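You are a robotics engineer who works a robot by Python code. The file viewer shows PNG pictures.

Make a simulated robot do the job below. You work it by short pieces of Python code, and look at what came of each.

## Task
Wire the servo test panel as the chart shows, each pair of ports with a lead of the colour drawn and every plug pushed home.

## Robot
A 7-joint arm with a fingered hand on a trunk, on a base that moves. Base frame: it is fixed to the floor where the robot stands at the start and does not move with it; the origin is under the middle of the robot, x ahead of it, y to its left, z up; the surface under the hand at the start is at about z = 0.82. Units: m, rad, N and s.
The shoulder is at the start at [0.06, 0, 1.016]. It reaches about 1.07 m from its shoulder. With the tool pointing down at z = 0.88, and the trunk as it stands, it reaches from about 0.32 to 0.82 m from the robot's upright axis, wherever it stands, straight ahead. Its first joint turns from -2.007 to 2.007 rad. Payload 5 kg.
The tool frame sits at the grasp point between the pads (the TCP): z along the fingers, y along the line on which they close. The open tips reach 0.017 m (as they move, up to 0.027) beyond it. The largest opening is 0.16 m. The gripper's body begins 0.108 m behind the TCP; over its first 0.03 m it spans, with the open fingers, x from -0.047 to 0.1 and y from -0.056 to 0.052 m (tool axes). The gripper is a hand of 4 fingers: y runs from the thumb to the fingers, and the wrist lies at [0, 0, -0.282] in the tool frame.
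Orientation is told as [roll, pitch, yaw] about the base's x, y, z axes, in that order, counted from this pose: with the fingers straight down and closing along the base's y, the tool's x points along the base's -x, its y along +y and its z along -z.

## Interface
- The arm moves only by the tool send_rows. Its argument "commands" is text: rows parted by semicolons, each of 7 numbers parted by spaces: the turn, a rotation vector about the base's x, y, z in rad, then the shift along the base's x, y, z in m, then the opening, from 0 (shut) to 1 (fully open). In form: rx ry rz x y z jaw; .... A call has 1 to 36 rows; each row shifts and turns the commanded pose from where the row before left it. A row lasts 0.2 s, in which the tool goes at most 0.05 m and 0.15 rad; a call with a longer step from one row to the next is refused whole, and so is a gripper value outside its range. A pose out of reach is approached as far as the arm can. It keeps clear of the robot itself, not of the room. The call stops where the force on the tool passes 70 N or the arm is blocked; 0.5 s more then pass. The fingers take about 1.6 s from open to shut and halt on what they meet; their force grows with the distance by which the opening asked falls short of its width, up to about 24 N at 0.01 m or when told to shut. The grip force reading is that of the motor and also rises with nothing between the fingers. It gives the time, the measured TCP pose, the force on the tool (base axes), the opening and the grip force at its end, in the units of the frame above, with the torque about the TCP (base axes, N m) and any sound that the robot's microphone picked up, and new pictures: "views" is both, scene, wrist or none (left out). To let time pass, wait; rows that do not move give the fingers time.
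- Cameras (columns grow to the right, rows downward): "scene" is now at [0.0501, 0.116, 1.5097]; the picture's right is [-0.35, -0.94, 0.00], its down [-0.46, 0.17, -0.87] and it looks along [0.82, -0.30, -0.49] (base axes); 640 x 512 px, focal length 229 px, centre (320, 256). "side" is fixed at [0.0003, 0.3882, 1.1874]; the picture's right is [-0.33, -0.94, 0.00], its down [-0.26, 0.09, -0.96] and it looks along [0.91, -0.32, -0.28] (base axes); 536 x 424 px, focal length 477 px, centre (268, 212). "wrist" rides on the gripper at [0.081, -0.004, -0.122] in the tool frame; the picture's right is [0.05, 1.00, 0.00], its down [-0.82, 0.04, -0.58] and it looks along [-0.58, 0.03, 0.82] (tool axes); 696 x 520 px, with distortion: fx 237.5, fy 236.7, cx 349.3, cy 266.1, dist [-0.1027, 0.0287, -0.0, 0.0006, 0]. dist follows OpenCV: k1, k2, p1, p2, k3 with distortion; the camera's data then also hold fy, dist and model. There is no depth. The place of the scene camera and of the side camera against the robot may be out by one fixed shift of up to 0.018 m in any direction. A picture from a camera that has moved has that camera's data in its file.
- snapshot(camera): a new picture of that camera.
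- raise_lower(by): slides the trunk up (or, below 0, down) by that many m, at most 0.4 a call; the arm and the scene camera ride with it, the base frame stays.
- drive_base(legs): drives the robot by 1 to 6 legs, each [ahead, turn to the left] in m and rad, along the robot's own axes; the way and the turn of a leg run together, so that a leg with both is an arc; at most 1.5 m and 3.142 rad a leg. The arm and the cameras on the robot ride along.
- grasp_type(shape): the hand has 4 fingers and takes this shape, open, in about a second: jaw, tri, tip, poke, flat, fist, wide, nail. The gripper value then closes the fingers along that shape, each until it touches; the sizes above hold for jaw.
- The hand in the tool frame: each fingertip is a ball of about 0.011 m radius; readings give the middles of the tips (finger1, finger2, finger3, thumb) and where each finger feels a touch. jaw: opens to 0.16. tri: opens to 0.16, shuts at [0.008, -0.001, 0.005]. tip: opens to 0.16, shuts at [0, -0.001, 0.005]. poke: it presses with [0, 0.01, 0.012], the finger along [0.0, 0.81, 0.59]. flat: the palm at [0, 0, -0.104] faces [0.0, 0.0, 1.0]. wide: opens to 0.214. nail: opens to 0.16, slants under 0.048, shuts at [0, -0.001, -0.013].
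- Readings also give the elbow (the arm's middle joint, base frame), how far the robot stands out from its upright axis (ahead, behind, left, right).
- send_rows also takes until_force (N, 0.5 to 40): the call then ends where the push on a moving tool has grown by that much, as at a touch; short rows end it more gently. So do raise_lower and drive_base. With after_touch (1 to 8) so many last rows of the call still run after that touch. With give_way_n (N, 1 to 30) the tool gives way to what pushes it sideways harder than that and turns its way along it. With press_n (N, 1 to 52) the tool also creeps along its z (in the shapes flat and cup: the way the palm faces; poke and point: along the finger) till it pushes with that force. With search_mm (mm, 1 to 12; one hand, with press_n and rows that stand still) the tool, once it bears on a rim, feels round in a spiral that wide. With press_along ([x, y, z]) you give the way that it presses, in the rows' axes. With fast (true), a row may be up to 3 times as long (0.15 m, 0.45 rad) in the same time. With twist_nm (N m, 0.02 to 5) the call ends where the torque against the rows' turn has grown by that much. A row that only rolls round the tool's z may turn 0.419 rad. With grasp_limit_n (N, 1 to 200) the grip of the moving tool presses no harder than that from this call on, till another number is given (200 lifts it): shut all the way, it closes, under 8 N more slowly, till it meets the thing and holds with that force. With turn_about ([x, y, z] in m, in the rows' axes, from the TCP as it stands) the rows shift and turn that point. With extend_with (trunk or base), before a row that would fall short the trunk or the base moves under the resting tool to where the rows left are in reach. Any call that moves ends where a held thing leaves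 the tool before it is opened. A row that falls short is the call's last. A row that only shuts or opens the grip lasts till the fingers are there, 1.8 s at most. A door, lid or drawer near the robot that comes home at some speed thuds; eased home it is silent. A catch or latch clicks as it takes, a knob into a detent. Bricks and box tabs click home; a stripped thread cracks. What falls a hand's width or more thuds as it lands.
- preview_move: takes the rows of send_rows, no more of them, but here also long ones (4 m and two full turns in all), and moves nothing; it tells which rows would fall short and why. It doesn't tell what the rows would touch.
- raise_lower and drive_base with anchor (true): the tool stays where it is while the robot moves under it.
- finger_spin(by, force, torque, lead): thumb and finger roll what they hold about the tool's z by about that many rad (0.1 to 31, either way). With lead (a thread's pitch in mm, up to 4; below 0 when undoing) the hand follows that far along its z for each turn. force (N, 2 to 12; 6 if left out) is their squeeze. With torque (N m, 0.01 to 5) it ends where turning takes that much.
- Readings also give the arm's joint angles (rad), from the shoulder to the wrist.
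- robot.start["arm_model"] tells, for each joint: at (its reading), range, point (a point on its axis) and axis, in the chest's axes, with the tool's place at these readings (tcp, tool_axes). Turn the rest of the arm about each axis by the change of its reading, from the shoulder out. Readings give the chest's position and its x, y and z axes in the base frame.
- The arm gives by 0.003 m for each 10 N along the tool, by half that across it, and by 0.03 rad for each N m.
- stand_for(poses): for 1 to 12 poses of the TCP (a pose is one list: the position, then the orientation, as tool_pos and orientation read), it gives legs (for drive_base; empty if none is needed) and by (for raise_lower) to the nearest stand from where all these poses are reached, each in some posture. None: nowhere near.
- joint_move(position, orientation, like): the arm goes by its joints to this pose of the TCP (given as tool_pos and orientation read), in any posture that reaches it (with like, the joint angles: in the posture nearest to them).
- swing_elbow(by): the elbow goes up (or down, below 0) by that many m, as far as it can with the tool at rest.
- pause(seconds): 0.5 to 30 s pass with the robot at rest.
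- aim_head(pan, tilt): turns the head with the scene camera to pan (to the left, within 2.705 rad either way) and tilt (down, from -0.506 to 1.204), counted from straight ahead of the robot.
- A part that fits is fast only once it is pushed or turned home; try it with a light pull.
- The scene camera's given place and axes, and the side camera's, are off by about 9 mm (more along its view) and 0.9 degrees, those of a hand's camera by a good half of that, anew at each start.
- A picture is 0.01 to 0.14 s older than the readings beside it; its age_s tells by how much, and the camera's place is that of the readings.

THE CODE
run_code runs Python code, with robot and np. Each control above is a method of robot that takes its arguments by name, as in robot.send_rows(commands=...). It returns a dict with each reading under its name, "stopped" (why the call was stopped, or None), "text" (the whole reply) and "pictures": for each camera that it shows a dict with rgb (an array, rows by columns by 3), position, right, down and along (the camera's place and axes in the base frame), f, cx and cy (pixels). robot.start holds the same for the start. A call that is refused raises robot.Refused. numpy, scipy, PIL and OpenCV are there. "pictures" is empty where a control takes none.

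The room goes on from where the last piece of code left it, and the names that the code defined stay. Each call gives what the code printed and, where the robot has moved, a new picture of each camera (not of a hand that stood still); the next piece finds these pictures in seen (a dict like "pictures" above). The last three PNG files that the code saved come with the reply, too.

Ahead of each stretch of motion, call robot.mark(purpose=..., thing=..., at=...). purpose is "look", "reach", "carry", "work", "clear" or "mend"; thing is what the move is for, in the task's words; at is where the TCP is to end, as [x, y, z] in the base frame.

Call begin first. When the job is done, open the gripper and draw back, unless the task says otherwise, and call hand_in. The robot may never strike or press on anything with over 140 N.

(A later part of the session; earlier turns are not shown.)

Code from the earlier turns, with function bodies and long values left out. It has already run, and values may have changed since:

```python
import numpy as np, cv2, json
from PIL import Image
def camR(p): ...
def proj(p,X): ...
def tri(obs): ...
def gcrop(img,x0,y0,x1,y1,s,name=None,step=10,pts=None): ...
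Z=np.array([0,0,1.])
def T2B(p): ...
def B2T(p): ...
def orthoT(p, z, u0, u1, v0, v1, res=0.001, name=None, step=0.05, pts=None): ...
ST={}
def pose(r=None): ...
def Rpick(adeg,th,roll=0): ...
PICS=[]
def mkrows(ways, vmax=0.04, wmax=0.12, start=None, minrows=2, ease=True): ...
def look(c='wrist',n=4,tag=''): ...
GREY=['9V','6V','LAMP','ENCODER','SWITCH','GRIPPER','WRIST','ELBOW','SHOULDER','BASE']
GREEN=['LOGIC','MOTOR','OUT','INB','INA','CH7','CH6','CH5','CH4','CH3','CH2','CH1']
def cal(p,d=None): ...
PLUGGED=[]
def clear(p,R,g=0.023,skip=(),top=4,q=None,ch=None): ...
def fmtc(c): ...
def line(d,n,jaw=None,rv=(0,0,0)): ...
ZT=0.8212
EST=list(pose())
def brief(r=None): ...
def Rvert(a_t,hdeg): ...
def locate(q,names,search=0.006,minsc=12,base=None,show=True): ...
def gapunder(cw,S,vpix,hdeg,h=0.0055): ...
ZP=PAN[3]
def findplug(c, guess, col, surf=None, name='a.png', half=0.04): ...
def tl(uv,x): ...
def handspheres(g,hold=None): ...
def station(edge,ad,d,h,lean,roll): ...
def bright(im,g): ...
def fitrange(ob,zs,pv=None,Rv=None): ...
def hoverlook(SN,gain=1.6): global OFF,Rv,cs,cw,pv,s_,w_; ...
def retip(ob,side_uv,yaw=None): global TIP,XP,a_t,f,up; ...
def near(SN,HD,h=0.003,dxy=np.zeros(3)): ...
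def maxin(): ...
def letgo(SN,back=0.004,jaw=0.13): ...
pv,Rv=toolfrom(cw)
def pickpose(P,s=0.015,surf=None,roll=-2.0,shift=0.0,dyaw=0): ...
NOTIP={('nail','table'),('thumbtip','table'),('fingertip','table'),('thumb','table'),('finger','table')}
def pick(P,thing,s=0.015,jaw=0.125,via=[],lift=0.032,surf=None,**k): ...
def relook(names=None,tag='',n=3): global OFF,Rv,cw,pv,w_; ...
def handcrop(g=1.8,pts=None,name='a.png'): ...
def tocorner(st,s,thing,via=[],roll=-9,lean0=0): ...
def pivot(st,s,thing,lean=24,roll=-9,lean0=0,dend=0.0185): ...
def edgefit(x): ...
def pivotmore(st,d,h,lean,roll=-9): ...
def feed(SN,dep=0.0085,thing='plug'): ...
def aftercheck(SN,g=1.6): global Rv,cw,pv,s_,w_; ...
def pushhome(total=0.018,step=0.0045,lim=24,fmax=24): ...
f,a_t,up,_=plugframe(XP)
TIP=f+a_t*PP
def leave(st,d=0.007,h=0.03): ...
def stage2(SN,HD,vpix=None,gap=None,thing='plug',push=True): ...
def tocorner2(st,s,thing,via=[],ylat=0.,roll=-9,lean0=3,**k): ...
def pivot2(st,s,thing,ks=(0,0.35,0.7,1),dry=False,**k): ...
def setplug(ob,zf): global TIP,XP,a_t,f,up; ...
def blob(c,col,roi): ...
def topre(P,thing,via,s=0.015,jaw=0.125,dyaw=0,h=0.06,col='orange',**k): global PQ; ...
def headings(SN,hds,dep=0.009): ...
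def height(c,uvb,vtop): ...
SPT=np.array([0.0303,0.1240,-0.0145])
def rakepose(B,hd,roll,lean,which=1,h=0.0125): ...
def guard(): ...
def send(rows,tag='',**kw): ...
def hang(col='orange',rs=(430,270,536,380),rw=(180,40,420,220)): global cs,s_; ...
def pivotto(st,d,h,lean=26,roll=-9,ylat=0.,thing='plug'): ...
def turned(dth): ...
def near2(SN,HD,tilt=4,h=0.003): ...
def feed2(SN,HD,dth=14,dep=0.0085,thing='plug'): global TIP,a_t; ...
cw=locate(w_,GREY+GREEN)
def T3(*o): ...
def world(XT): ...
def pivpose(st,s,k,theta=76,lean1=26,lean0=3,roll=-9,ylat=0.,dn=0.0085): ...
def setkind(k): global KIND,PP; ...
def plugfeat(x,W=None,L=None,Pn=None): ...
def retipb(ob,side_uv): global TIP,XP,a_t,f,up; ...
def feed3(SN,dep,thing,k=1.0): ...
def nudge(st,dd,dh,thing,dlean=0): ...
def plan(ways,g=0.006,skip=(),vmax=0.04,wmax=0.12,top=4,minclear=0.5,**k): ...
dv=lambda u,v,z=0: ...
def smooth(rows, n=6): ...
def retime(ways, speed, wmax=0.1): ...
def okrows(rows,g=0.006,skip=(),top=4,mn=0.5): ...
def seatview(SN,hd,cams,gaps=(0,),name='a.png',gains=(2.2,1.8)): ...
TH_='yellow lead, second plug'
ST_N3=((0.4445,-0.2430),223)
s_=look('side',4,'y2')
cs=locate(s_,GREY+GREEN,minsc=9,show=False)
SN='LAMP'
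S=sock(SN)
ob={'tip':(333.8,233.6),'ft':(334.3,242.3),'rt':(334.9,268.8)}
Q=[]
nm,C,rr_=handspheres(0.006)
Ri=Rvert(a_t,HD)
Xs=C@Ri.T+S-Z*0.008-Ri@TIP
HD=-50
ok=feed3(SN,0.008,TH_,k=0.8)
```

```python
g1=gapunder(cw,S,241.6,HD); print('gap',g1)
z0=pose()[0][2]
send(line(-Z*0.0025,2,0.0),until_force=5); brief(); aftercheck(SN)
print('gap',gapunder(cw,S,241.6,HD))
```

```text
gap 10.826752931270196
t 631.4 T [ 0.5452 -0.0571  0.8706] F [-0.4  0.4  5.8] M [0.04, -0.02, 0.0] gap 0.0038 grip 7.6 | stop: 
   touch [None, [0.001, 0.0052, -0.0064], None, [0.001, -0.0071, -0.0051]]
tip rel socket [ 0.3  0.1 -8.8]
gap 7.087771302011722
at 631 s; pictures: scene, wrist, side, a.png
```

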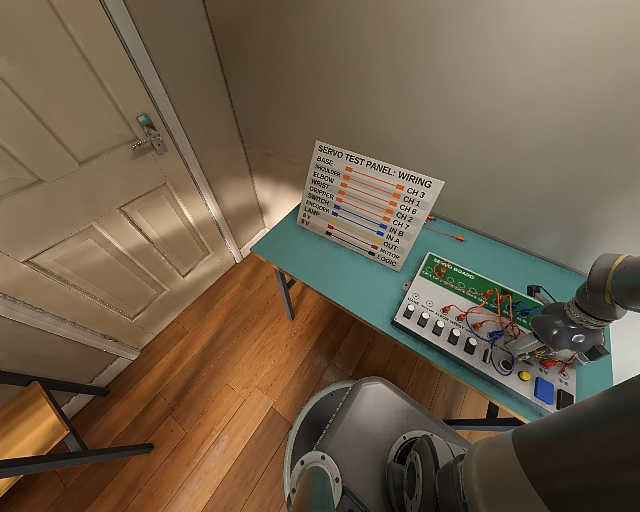

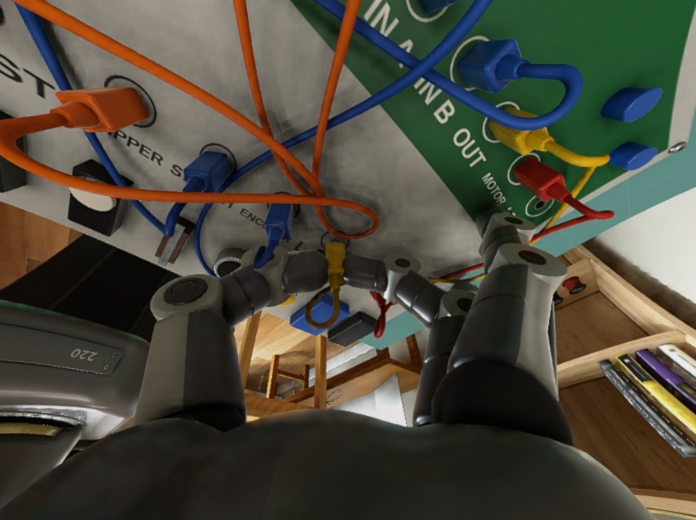

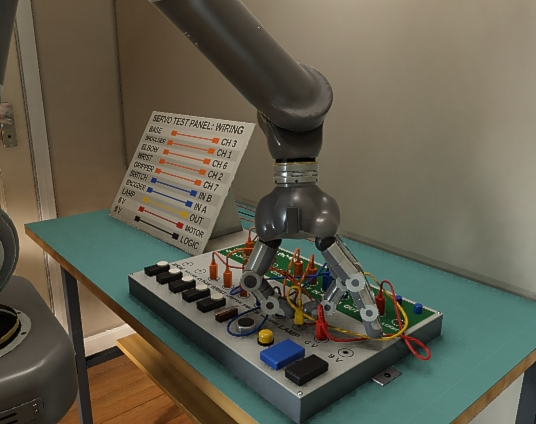

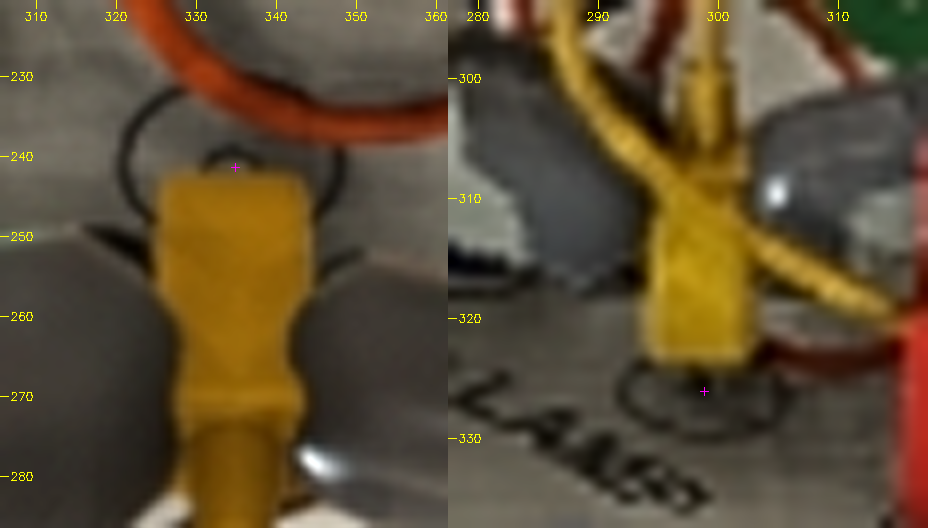

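```python
heard=stage2(SN,HD,242.0,thing=TH_); print('snap',heard); aftercheck(SN)
```

```text
gap 7.5
clearance: thumb/parts 4.0@0; spare/plug MOTOR 6.4@0; thumb/plug ENCODER 6.5@0 | rows 6 q [-0.23  0.12 -0.59  2.19 -0.18  1.    0.14]
t 635.9 T [ 0.5455 -0.0576  0.8881] F [ 0.3 -0.1  0. ] M [0.01, 0.0, 0.02] gap 0.0016 grip 7.6 | stop: 
   mean force [-0.18, 0.07, 0.26]
   touch [None, [0.0018, 0.002, -0.0089], None, [0.0014, -0.0062, -0.0086]]
  F [0.3 0.4 7.6] z 0.8860  
  F [-0.2  0.9  9.4] z 0.8819  
  F [ 1.2  1.8 15.4] z 0.8794 snap 
snap True
tip rel socket [ 3.  -4.   1.5]
at 639 s; pictures: scene, wrist, side, a.png
```

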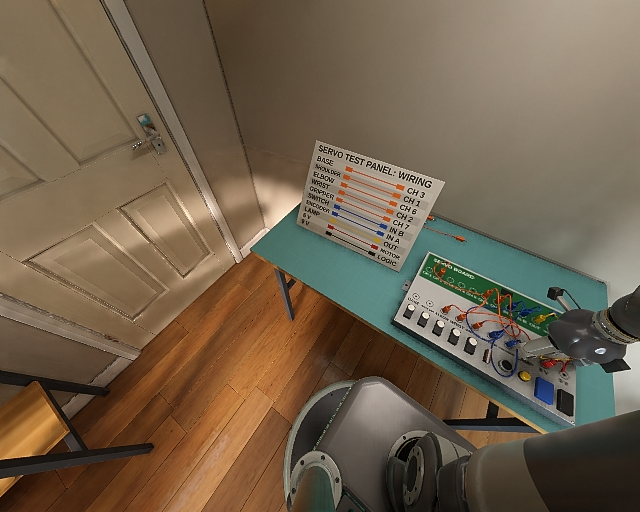

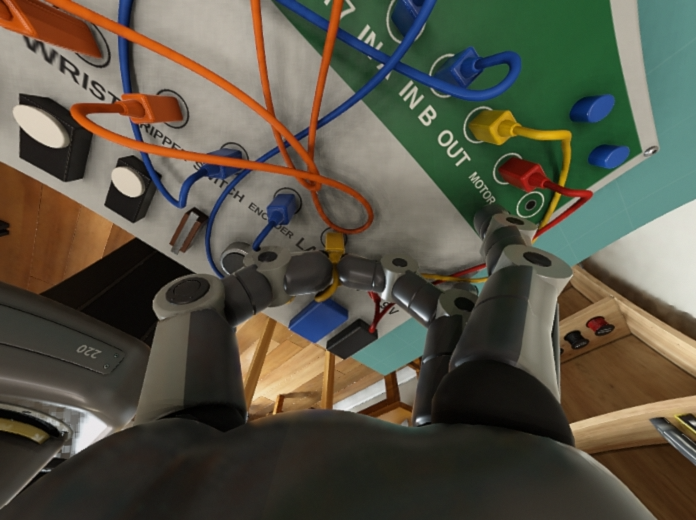

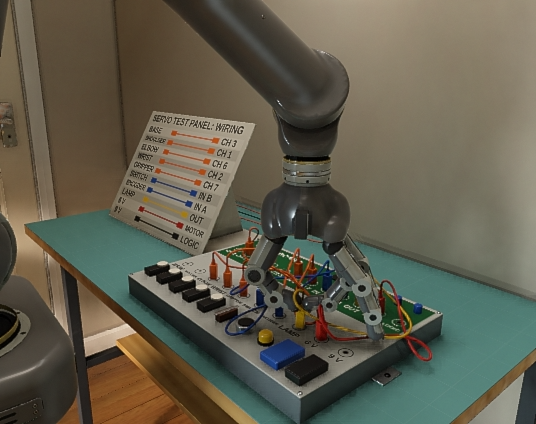

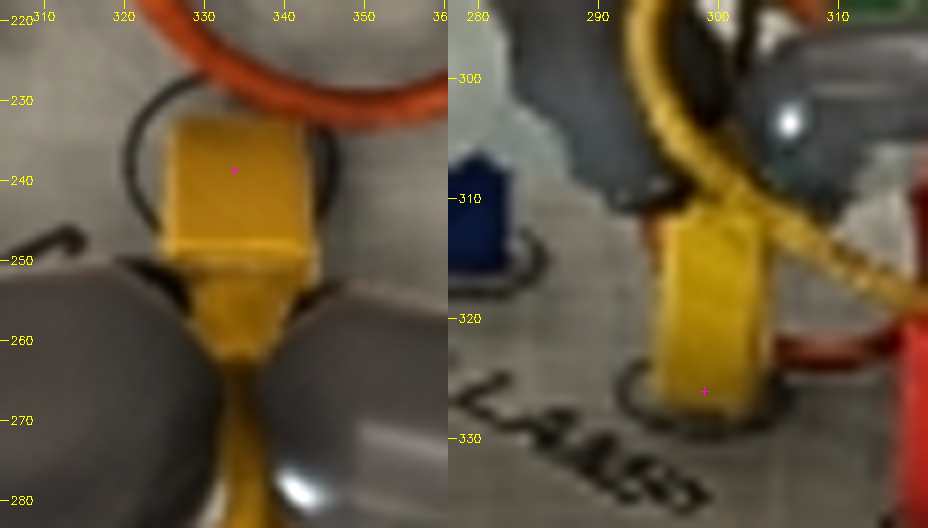

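```python
print('gap',gapunder(cw,S,232.0,HD)); PLUGGED.append('LAMP')
cs=locate(s_,GREY+GREEN,minsc=9,show=False)
gcrop(bright(s_['rgb'],1.3),250,220,440,385,6,'c.png',10);
sA=look('side',8,'o3'); csA=locate(sA,GREY+GREEN,minsc=9,show=False)
sctx=[p for p in PICS if p['tag']=='y2' and p['cam']=='side'][-1]; csy=locate(sctx,GREY+GREEN,minsc=9,show=False)
PO3=findplug(csy,np.array([0.7805,-0.392,185.]),'orange',name='b.png')
wc=[p for p in PICS if p['tag']=='corner' and p['cam']=='wrist'][-1]; cwc=locate(wc,GREY+GREEN,show=False)
print(proj(cwc,T2B([0.7805,-0.392,ZT+.006])))
print(SPT, len(PICS))
```

```text
gap 0.1761711794259282
orange plug at [ 0.7825 -0.3956] dir 185.7 fit 0.74
[[ 18.2006 364.3538]]
[ 0.0303  0.124  -0.0145] 258
at 639 s; pictures: c.png, b.png
```

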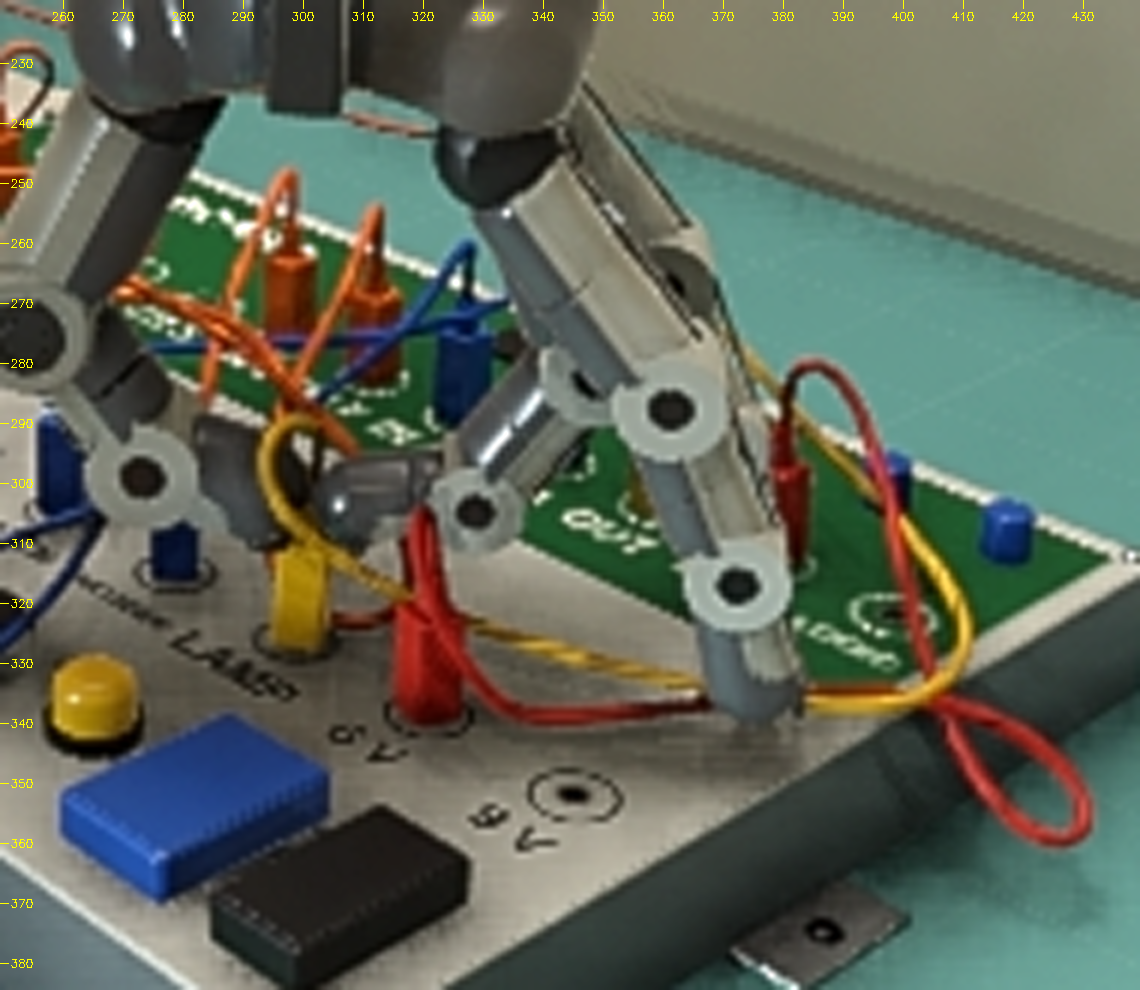

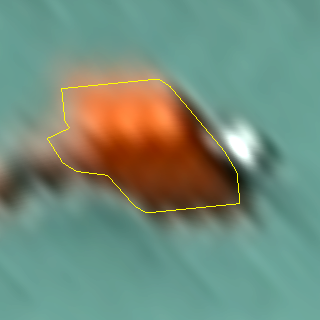

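```python
X0=T2B([0.7805,-0.392,ZT+.006])
cand=[]
for i,p in enumerate(PICS[-70:]):
    if p['cam']!='wrist': continue
    c_=cal(p); cc=(X0-c_['position'])@camR(c_)
    if cc[2]<0.02: continue
    uv=proj(c_,X0)[0]
    if 15<uv[0]<680 and 15<uv[1]<400 and cc[0]**2+cc[1]**2<3.5*cc[2]**2: cand.append((len(PICS)-70+i,p['tag'],p['st']['time_s'],uv.round(0),round(float(np.linalg.norm(cc)),3)))
for c_ in cand: print(c_)
def bestpick(P,jaw=0.165,dy=(20,25,30,35,40),leans=(0,4,8),s=0.0155,skip=()):
    out=[]
    for d in dy:
        for le in leans:
            pg,R=pickpose(P,s,dyaw=d); R=Rpick(P[2]+d,le,-2)
            c=clear(pg,R,jaw*.16,set(NOTIP)|{('spare','table')}|set(skip),top=2); out.append((c[0][0],d,le,fmtc(c)))
    return sorted(out,reverse=True)[:3]
for v_ in (-0.395,-0.39,-0.385,-0.38,-0.375,-0.37,-0.365):
    print(v_,bestpick([0.78,v_,185])[:2])
```

```text
(201, 'hovCH2', 500.9, array([546., 237.]), 0.31)
(203, 'hovCH2', 502.4, array([554., 233.]), 0.303)
(205, 'inCH2', 505.8, array([555., 260.]), 0.301)
(207, 'inCH2', 513.7, array([557., 266.]), 0.301)
(216, 'hovWRIST', 534.9, array([536., 303.]), 0.438)
(218, 'hovWRIST', 536.7, array([540., 306.]), 0.433)
(220, 'inWRIST', 539.7, array([551., 326.]), 0.429)
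(222, 'inWRIST', 547.6, array([563., 339.]), 0.425)
(224, 'inWRIST', 551.3, array([566., 345.]), 0.419)
(228, 'ctx', 554.7, array([528., 309.]), 0.47)
(242, 'pre', 611.1, array([212., 399.]), 0.476)
(244, 'corner', 619.1, array([ 20., 363.]), 0.441)
-0.395 [(np.float64(2.4), 40, 8, 'camera/wall 2.4; thumb/wall 7.0'), (np.float64(2.1), 35, 8, 'thumb/wall 2.1; camera/wall 6.5')]
-0.39 [(np.float64(7.4), 40, 8, 'camera/wall 7.4; thumb/wall 12.0'), (np.float64(7.1), 35, 8, 'thumb/wall 7.1; camera/wall 11.5')]
-0.385 [(np.float64(12.4), 40, 8, 'camera/wall 12.4; spare/panel 16.1'), (np.float64(10.8), 35, 8, 'spare/panel 10.8; thumb/wall 12.1')]
-0.38 [(np.float64(11.1), 40, 8, 'spare/panel 11.1; camera/wall 17.4'), (np.float64(10.5), 40, 4, 'camera/wall 10.5; spare/panel 11.7')]
-0.375 [(np.float64(7.4), 40, 0, 'spare/panel 7.4; camera/wall 9.0'), (np.float64(6.7), 40, 4, 'spare/panel 6.7; camera/wall 15.5')]
-0.37 [(np.float64(2.4), 40, 0, 'spare/panel 2.4; camera/wall 14.0'), (np.float64(1.7), 40, 4, 'spare/panel 1.7; camera/wall 20.5')]
-0.365 [(np.float64(-2.6), 40, 0, 'spare/panel -2.6; camera/wall 19.0'), (np.float64(-3.3), 40, 4, 'spare/panel -3.3; camera/wall 25.5')]
at 639 s; pictures: none, as the robot has not moved
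```

```python
ims=[]
for i in (201,203,205,207,228):
    c_=locate(PICS[i],GREY+GREEN,show=False); P_=findplug(c_,np.array([0.7805,-0.392,185.]),'orange',name='t.png'); ims.append(np.array(Image.open('t.png')))
Image.fromarray(np.hstack(ims[:4])).save('a.png')
c_=locate(PICS[201],GREY+GREEN,show=False); c_['rgb']=bright(c_['rgb'],1.4)
orthoT(c_,ZT+.004,0.70,1.10,-0.49,-0.22,0.0004,'b.png');
c_=locate(PICS[228],GREY+GREEN,show=False); c_['rgb']=bright(c_['rgb'],1.4)
orthoT(c_,ZT+.004,0.70,1.10,-0.49,-0.22,0.0004,'c.png');
```

```text
orange plug at [ 0.7808 -0.3954] dir 189.5 fit 0.82
orange plug at [ 0.7803 -0.3947] dir 183.8 fit 0.98
orange plug at [ 0.7969 -0.3927] dir 190.5 fit 0.23
orange plug at [ 0.7977 -0.3931] dir 190.6 fit 0.11
no plug
at 639 s; pictures: a.png, b.png, c.png
```

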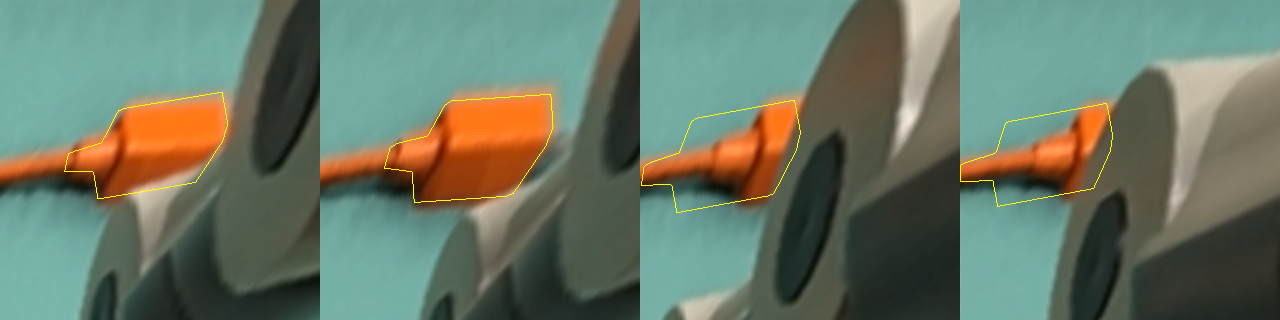

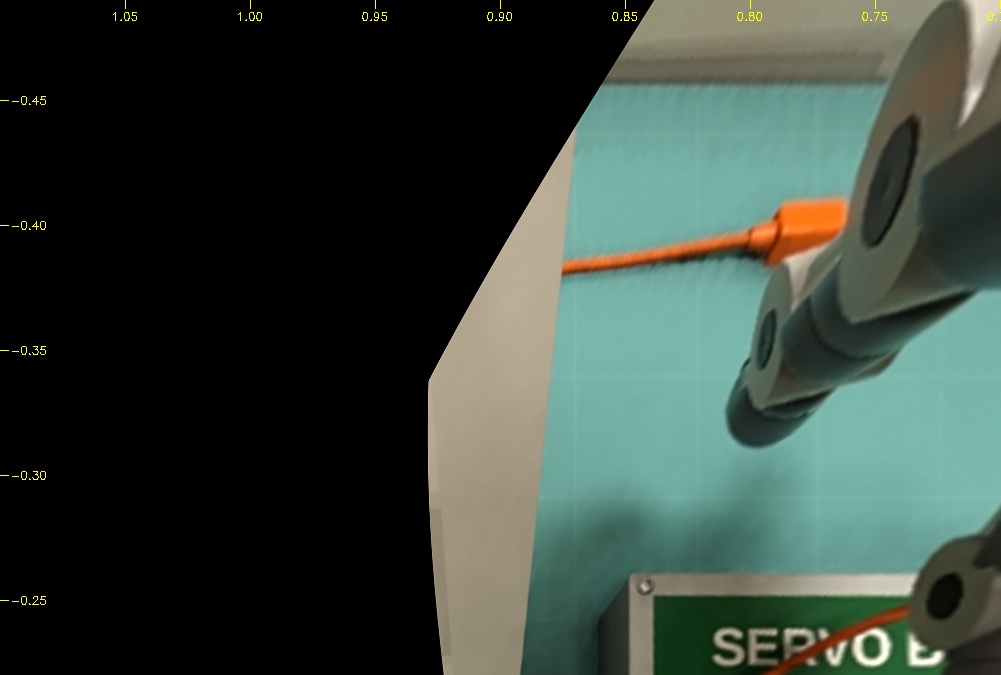

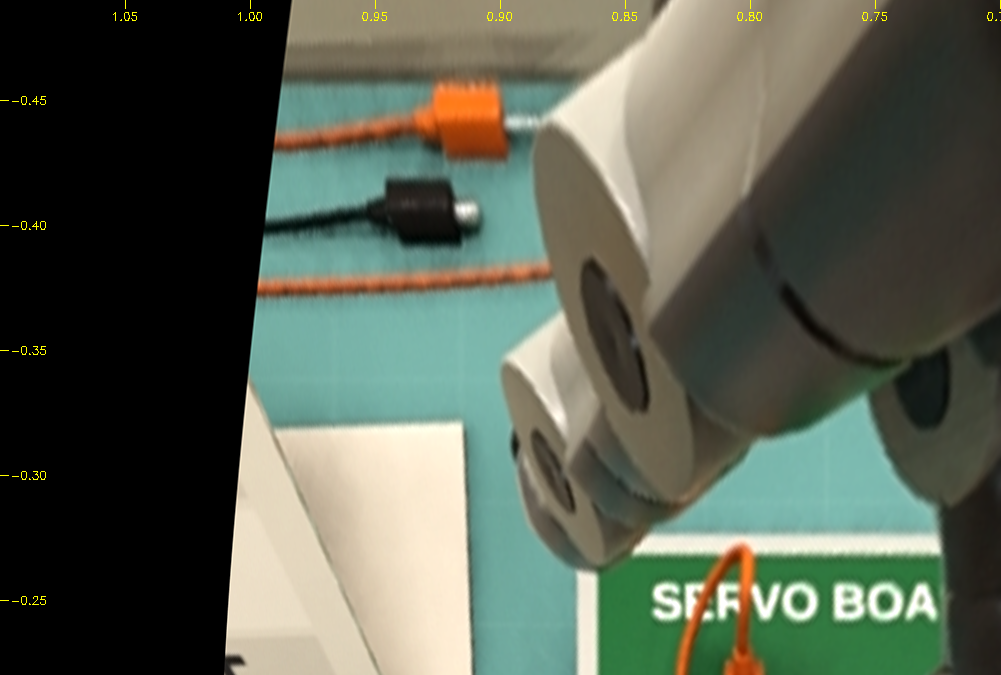

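```python
PO3=np.array([0.7803,-0.3945,186.])
OFF=T2B([0.0,0.0005,0.0])
for hd in (-25,-15,-3,10,25):
    for B in ((0.803,-0.417),(0.763,-0.384)):
        p_,R_=rakepose(B,hd,12,-10,1); print(hd,B,B2T(p_).round(3),fmtc(clear(p_,R_,0.02,top=6)))
print(np.array(ST['fingertips']))
```

```text
-25 (0.803, -0.417) [ 0.826 -0.291  0.851] spare/table -0.1; thumb/panel 10.9; thumbtip/panel 20.2; nail/table 26.4; fingertip/table 27.1; finger/table 27.5
-25 (0.763, -0.384) [ 0.786 -0.258  0.851] nail/panel -1.1; spare/table -0.1; thumbtip/panel 0.6; thumb/panel 2.8; thumb/plug CH2 20.0; fingertip/panel 23.5
-15 (0.803, -0.417) [ 0.804 -0.289  0.851] spare/table -0.1; thumb/panel 9.1; thumbtip/panel 16.8; nail/table 26.4; fingertip/table 27.1; finger/table 27.5
-15 (0.763, -0.384) [ 0.764 -0.256  0.851] nail/panel -2.4; spare/table -0.1; thumbtip/panel 0.6; thumb/panel 2.8; thumb/plug CH2 12.9; fingertip/panel 22.4
-3 (0.803, -0.417) [ 0.777 -0.292  0.851] spare/table -0.1; thumb/panel 9.4; thumbtip/panel 18.2; nail/table 26.4; fingertip/table 27.1; finger/table 27.5
-3 (0.763, -0.384) [ 0.737 -0.259  0.851] nail/panel -1.7; spare/table -0.1; thumbtip/panel 0.6; thumb/panel 2.8; fingertip/panel 25.3; nail/table 26.4
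10 (0.803, -0.417) [ 0.75  -0.301  0.851] spare/table -0.1; thumb/panel 12.6; spare/wall 25.5; thumbtip/panel 26.3; nail/table 26.4; fingertip/table 27.1
10 (0.763, -0.384) [ 0.71  -0.268  0.851] spare/table -0.1; thumbtip/panel 0.9; thumb/panel 2.8; nail/panel 5.9; nail/table 26.4; fingertip/table 27.1
25 (0.803, -0.417) [ 0.722 -0.319  0.851] spare/table -0.1; spare/wall 10.8; thumb/panel 26.3; nail/table 26.4; fingertip/table 27.1; finger/table 27.5
25 (0.763, -0.384) [ 0.682 -0.286  0.851] spare/table -0.1; thumb/panel 7.9; thumbtip/panel 13.2; nail/panel 23.1; nail/table 26.4; fingertip/table 27.1
[[ 0.0302  0.0939  0.0041]
 [ 0.0008  0.0104 -0.0129]
 [-0.03    0.0957  0.0039]
 [ 0.0001 -0.015  -0.0154]]
at 639 s; pictures: none, as the robot has not moved
```

```python
RK=dict(hd=8,roll=16,lean=-10,which=1)
for B in ((0.803,-0.417),(0.763,-0.384)):
    p_,R_=rakepose(B,**RK); print(B,B2T(p_).round(3),fmtc(clear(p_,R_,0.02,top=6)))
letgo(SN,jaw=0.095)
p_,R_=EST[0].copy(),EST[1].copy(); pr,Rr=rakepose((0.803,-0.417),**RK)
ways=[(p_+Z*0.035,R_,0.095),(p_+dv(0.004,-0.004,0.095),Rpick(-46,0,0),0.125),(T2B([0.62,-0.15,1.01]),Rpick(-25,-2,2),0.125),(T2B([0.725,-0.275,0.965]),Rpick(0,-7,11),0.125),(pr+Z*0.05,Rr,0.125),(pr+Z*0.022,Rr,0.125)]
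rows=plan(ways,g=0.016)
if rows is not None:
    robot.mark(purpose='reach',thing='orange lead by the wall',at=list(pr)); send(rows); brief(); relook(tag='rake')
    PO3=findplug(cw,PO3,'orange'); print(np.array(ST['fingertips']))
    Bc=pv+Rv@np.array(ST['fingertips'][0]); print('ball',B2T(Bc))
```

```text
(0.803, -0.417) [ 0.754 -0.301  0.859] spare/table -0.1; thumb/panel 23.8; spare/wall 26.9; thumbtip/panel 31.4; finger/table 33.9; fingertip/table 34.1
(0.763, -0.384) [ 0.714 -0.268  0.859] spare/table -0.1; nail/panel 9.1; thumbtip/panel 10.9; thumb/panel 13.1; finger/table 33.9; fingertip/table 34.1
clearance: nail/plug LAMP 3.8@0; fingertip/plug LAMP 4.9@0; thumbtip/plug LAMP 5.8@0; finger/plug LAMP 10.6@0 | rows 15 q [-0.38  0.84 -0.3   1.11 -0.52  1.79 -0.63]
t 644.1 T [ 0.7536 -0.3001  0.8805] F [-0.4 -0.5 -0.2] M [0.0, 0.03, -0.01] gap 0.0185 grip 0.0 | stop: 
OFF [-0.6 -0.6 -0.9]
orange plug at [ 0.7798 -0.3953] dir 184.2 fit 1.00
[[ 0.0293  0.1234 -0.0126]
 [ 0.0004  0.0206 -0.0114]
 [-0.0296  0.1223 -0.013 ]
 [ 0.0004 -0.0217 -0.0136]]
ball [ 0.8019 -0.4148  0.8548]
at 644 s; pictures: scene, wrist, side, a.png
```

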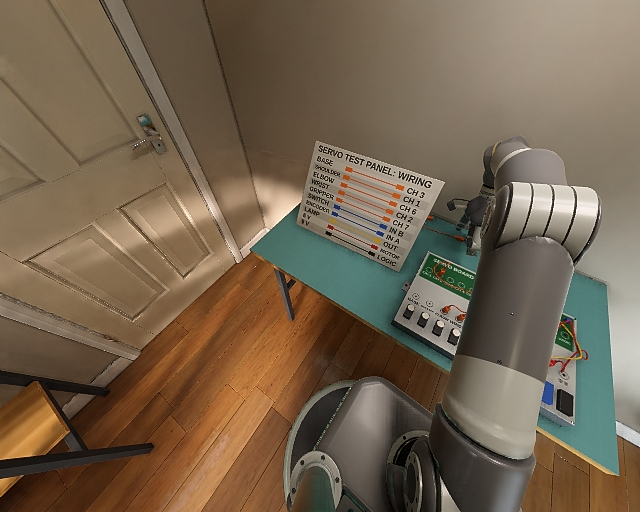

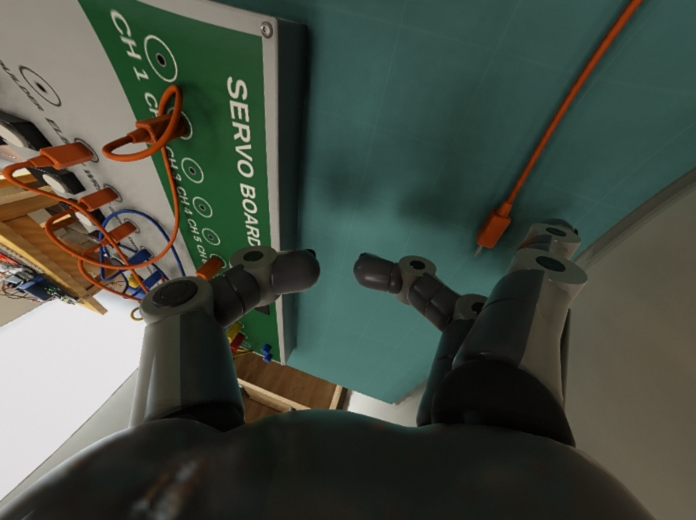

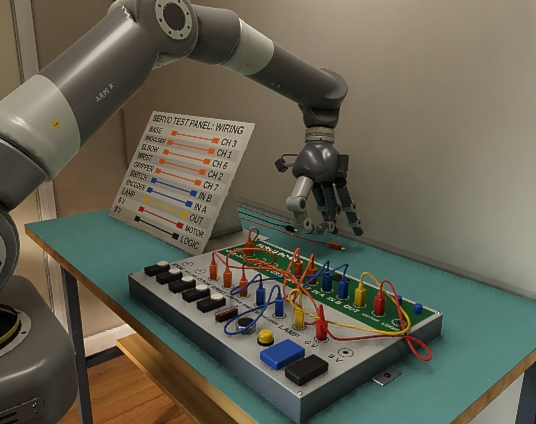

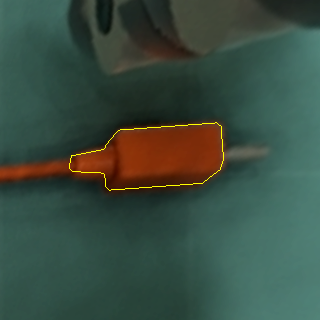

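```python
TH_='third orange lead, near plug'
p_,R_=EST[0].copy(),EST[1].copy()
robot.mark(purpose='reach',thing=TH_,at=list(p_+dv(0.001,0,-0.0213)))
r=send(mkrows([(p_+dv(0.001,0,-0.0213),R_,0.125)],0.008,0.1,start=tuple(EST)),until_force=3); brief()
p_=EST[0].copy()
ways=[(p_+dv(-0.001,0.008,0),R_,0.125),(p_+dv(-0.030,0.023,0),R_,0.125),(p_+dv(-0.031,0.028,0),R_,0.125)]
rows=plan(ways,g=0.02,vmax=0.007,minclear=-6)
if rows is not None and not r['stopped']:
    robot.mark(purpose='work',thing=TH_,at=list(ways[-1][0])); send(rows,until_force=4); brief(); relook(tag='raked')
    PO3b=findplug(cw,np.array([0.752,-0.38,192.]),'orange'); print('ball',B2T(pv+Rv@np.array(ST['fingertips'][0])))
```

```text
t 645.6 T [ 0.7541 -0.2998  0.8588] F [-0.5 -0.1 -0.3] M [-0.01, 0.01, 0.01] gap 0.0185 grip 0.0 | stop: 
clearance: spare/table 0.0@0; thumbtip/panel 12.3@8; nail/panel 12.8@8; thumb/panel 13.5@8 | rows 9 q [-0.36  0.77 -0.29  1.3  -0.48  1.62 -0.58]
t 648.2 T [ 0.7232 -0.271   0.8581] F [-0.6 -0.3  0.4] M [-0.02, 0.01, 0.0] gap 0.0194 grip 0.0 | stop: 
OFF [-0.7 -0.4 -0.3]
orange plug at [ 0.7504 -0.3719] dir 185.5 fit 0.96
ball [ 0.7717 -0.3867  0.8326]
at 648 s; pictures: scene, wrist, side, a.png
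```

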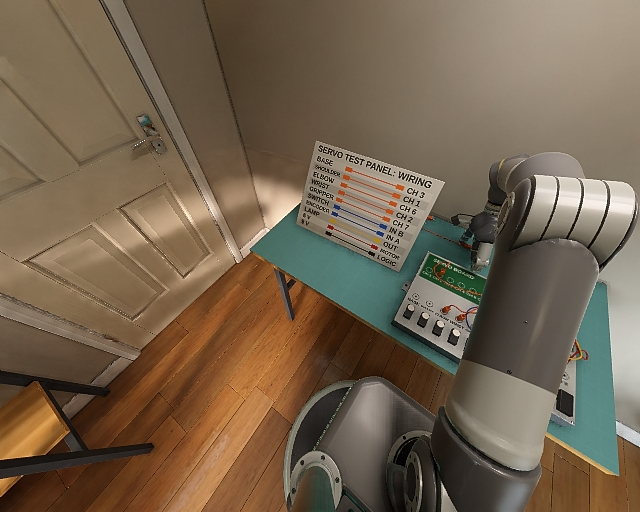

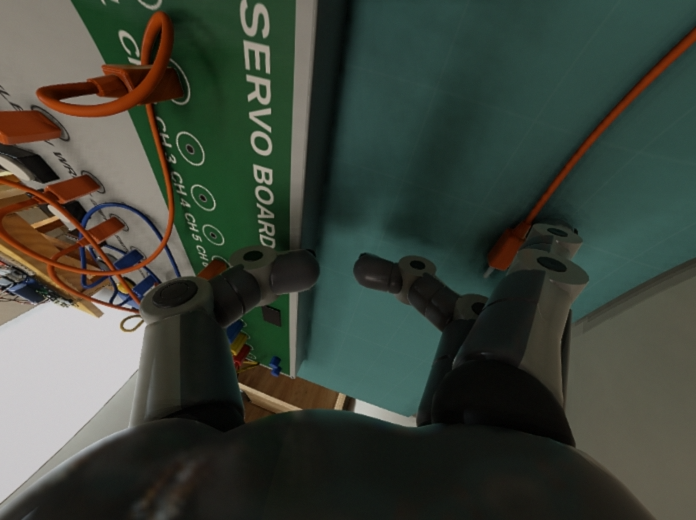

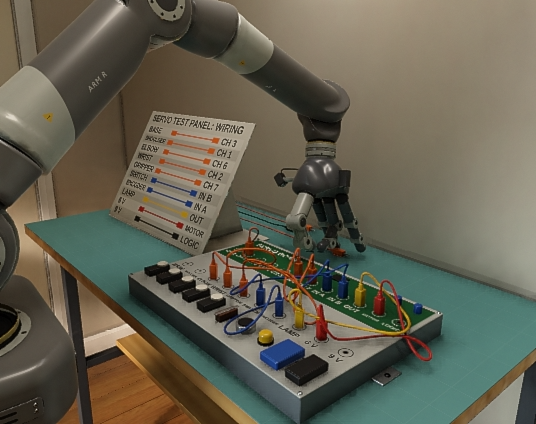

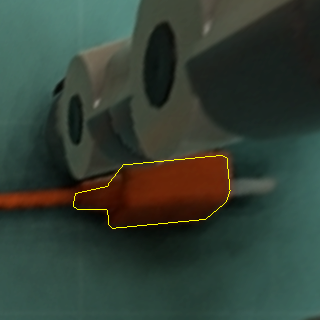

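```python
p_,R_=EST[0].copy(),EST[1].copy()
via=[(p_+dv(0.002,-0.002,0.022),R_),(T2B([0.728,-0.285,0.905]),Rpick(-15,-4,6)),(T2B([0.74,-0.325,0.915]),Rpick(-70,0,0)),(T2B([0.752,-0.352,0.90]),Rpick(-115,0,-2))]
PO3c=topre(PO3b,TH_,via,s=0.0145,jaw=0.175,dyaw=38,h=0.05,col='orange',shift=-0.001)
```

```text
at grip: spare/panel 3.4; spare/table 6.3; camera/wall 12.8
clearance: camera/wall 14.2@20; spare/table 15.5@0; spare/panel 21.6@24; nail/panel 24.4@0 | rows 25 q [-0.57  0.94 -0.81  1.15  0.15  1.58  1.69]
t 653.7 T [ 0.7595 -0.3635  0.8722] F [ 0.4 -0.5  0.1] M [0.01, -0.01, -0.01] gap 0.0249 grip 0.0 | stop: 
OFF [ 0.6 -0.7 -1.2]
orange plug at [ 0.7508 -0.3722] dir 183.2 fit 0.99
at 654 s; pictures: scene, wrist, side, a.png
```

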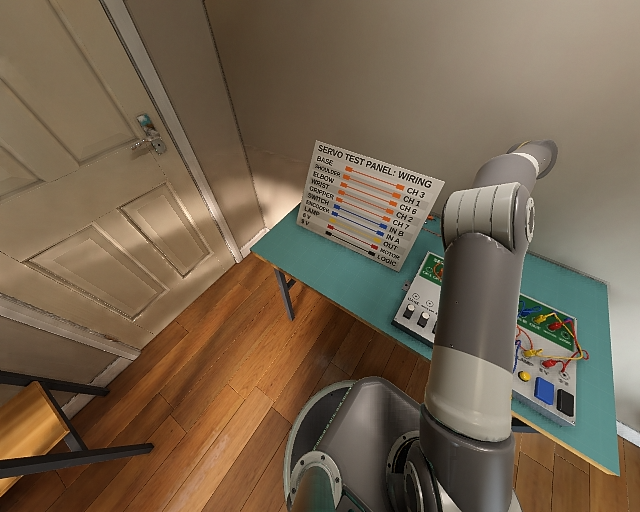

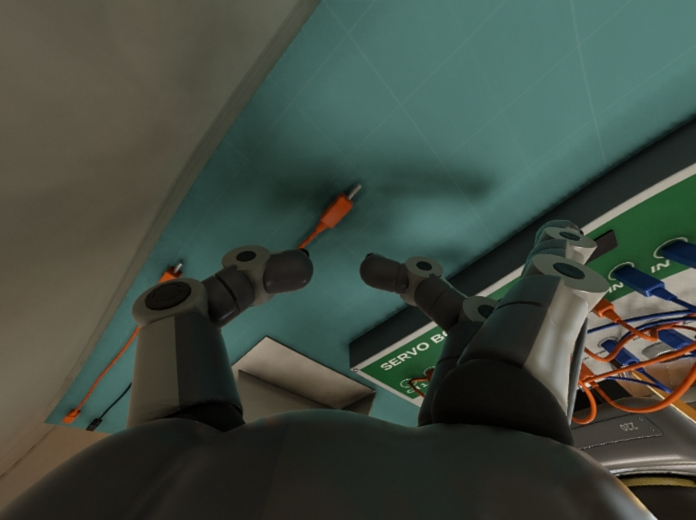

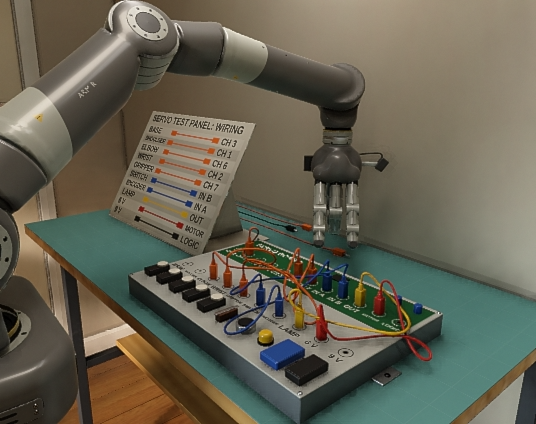

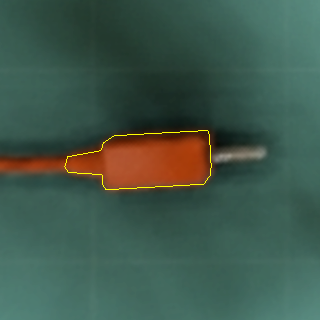

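```python
def pick2(P,thing,s=0.015,jaw=0.125,lift=0.032,lean=0,**k):
    pg,R=pickpose(P,s,ZT,**k)
    if lean: R=Rpick(P[2]+k.get('dyaw',0),lean,-2)
    print('at grip:',fmtc(clear(pg,R,jaw*.16,NOTIP,top=4))); pg=pg+OFF*[1,1,0]
    robot.mark(purpose='reach',thing=thing,at=list(pg))
    r1=plan([(pg+Z*0.028,R,jaw)],g=jaw*.16,skip=NOTIP,vmax=0.02)
    if r1 is None: return False
    send(r1); r=send(line(-Z*0.034,8),until_force=2.5); brief(); hgt=pose()[0][2]-ZT; print('over surface %.1f'%(hgt*1e3))
    if hgt>0.0022: return False
    r=send([[0,0,0,0,0,0,0.]]*2,grasp_limit_n=5,press_n=3)
    robot.mark(purpose='carry',thing=thing,at=list(EST[0]+Z*lift))
    r=send(line(Z*lift,4)); brief()
    t=r.get('touch'); return bool(t and t[1] and t[3] and not r['stopped'])
ok=pick2(PO3c,TH_,s=0.015,jaw=0.2,lift=0.035,dyaw=39.5,shift=-0.001); print(ok)
relook(tag='o3pick'); handcrop(g=2.4)
```

```text
at grip: spare/panel 2.9; spare/table 6.3; camera/wall 13.3; thumb/wall 20.2
clearance: spare/panel 7.0@1; camera/wall 12.6@1; thumb/wall 19.5@1; palm/wall 27.9@1 | rows 2 q [-0.54  0.98 -0.8   1.11  0.18  1.56  1.7 ]
t 656.8 T [ 0.7523 -0.3725  0.8189] F [-0.  -0.1  1.3] M [-0.03, 0.0, 0.0] gap 0.031 grip 0.1 | stop: stopped in row 8: the force on the tool changed by as much as was aske
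   touch [None, None, None, [0.0001, -0.029, -0.0026]]
over surface -2.3
t 660.4 T [ 0.7543 -0.3716  0.8519] F [ 0.3 -0.4  0.1] M [-0.02, 0.0, 0.01] gap 0.0081 grip 4.4 | stop: 
   touch [None, [0.0017, 0.0045, -0.0121], None, [-0.0033, -0.0094, -0.0132]]
True
OFF [-0.1  0.2  0.2]
at 660 s; pictures: scene, wrist, side, a.png
```

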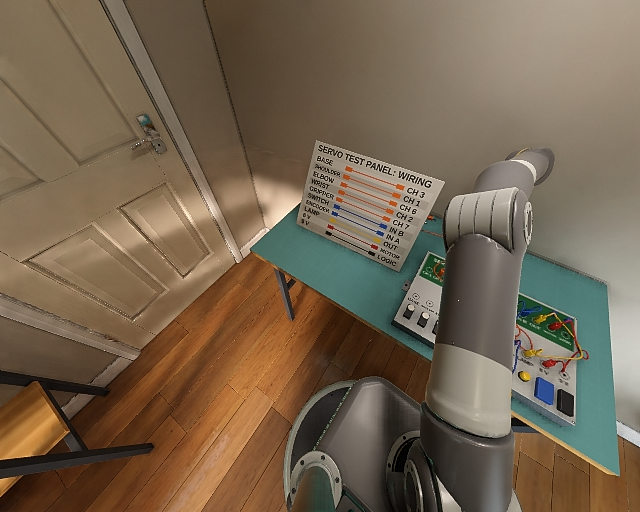

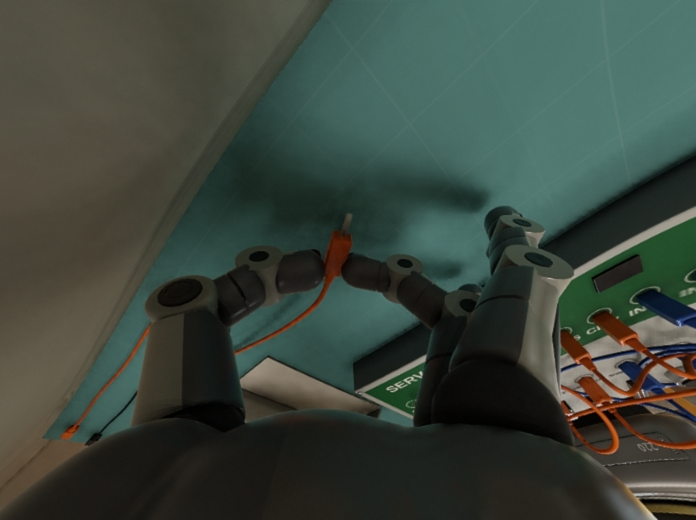

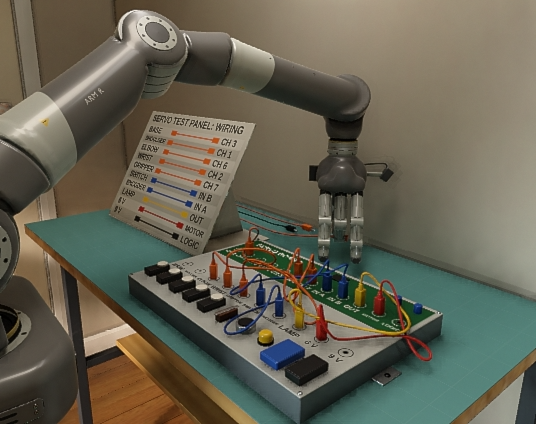

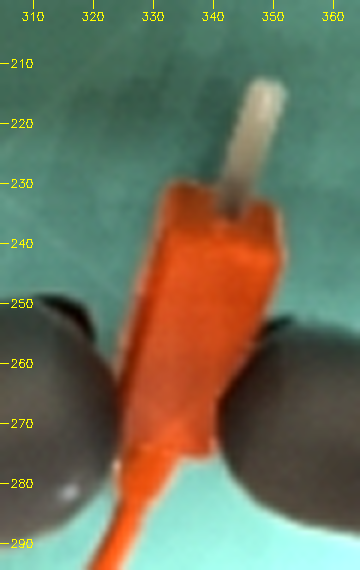

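```python
ob={'tip':(349.5,212.5),'ft':(342,240.5),'rt':(332,274.5)}
fitrange(ob,[-0.006,-0.005])
via=[(T2B([0.62,-0.366,0.866]),Rpick(222,0,-2),0.),(T2B([0.47,-0.335,0.88]),Rpick(222,1,-2),0.),(T2B([0.428,-0.28,0.888]),Rpick(223,2,-3),0.)]
ok=tocorner2(ST_N3,0.018,TH_,via=via,ylat=0.003); print(ok)
handcrop(g=2.2,pts=proj(cw,[T2B([0.4448,-0.2438,ZP])]))
```

```text
zf -6 theta -0.3 yaw 12.5 s 18.9 up 7.1 res 0.42
zf -5 theta 0.7 yaw 12.6 s 18.5 up 7.8 res 0.31
clearance: nail/panel 8.1@15; spare/panel 11.0@9; camera/wall 12.0@1; thumbtip/panel 13.1@15 | rows 16 q [-0.2   0.77 -0.84  1.49  0.18  1.29  1.25]
t 664.0 T [ 0.4296 -0.2472  0.8623] F [ 0.4 -0.5  0.9] M [-0.02, -0.03, 0.0] gap 0.008 grip 5.0 | stop: 
   touch [None, [0.0013, 0.0047, -0.012], None, [-0.0026, -0.0091, -0.0136]]
OFF [-0.2  1.2 -0.4]
True
at 664 s; pictures: scene, wrist, side, a.png
```

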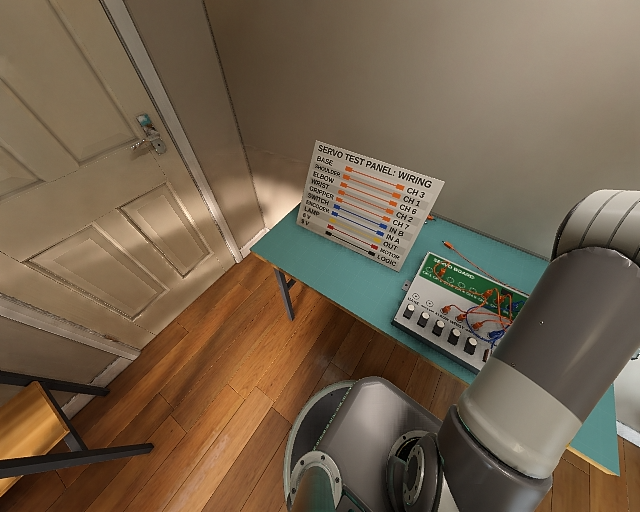

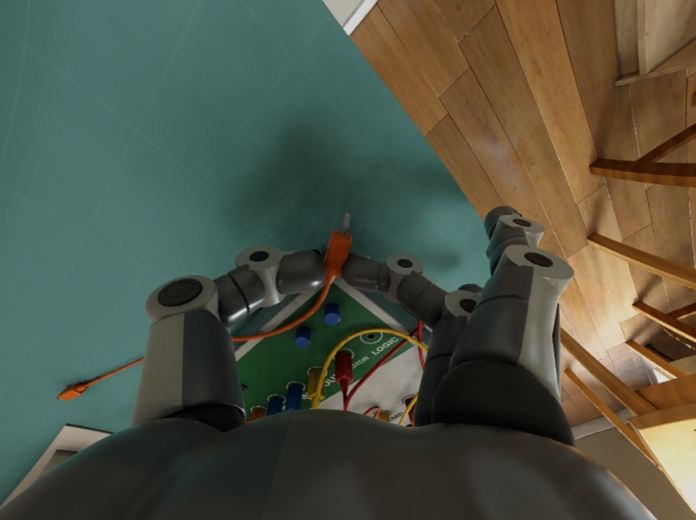

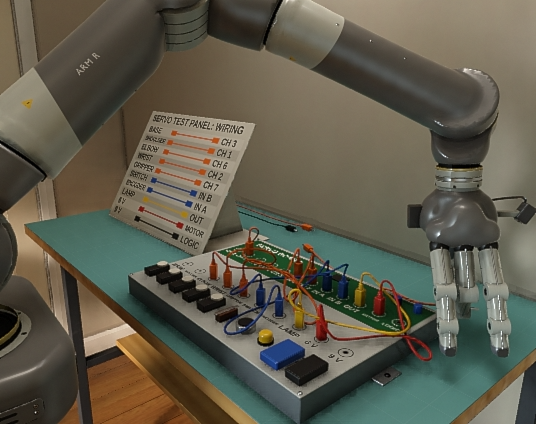

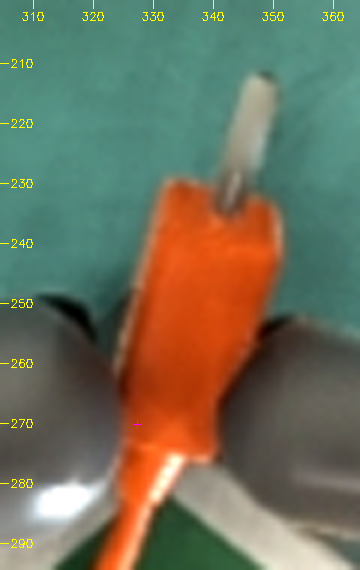

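```python
ok=pivot2(ST_N3,0.0185,TH_,theta=81,ylat=0.0028); print(ok)
handcrop(g=2.0,pts=proj(cw,[T2B([0.4448,-0.2438,ZP])]))
```

```text
clearance: nail/panel 3.2@2; thumbtip/panel 4.1@3; spare/table 6.7@10 | rows 11 q [-0.51  0.75 -0.99  1.84  0.36  0.61  1.51]
t 666.7 T [ 0.4274 -0.2524  0.8381] F [-1.2 -0.2  1. ] M [-0.01, 0.01, 0.02] gap 0.0041 grip 4.4 | stop: 
   touch [None, [0.0008, 0.0037, -0.0071], None, [0.0001, -0.008, -0.0083]]
OFF [-0.3  0.8 -0.2]
visual - wanted [ 0.4 -0.2 -0. ]
True
at 667 s; pictures: scene, wrist, side, a.png
```

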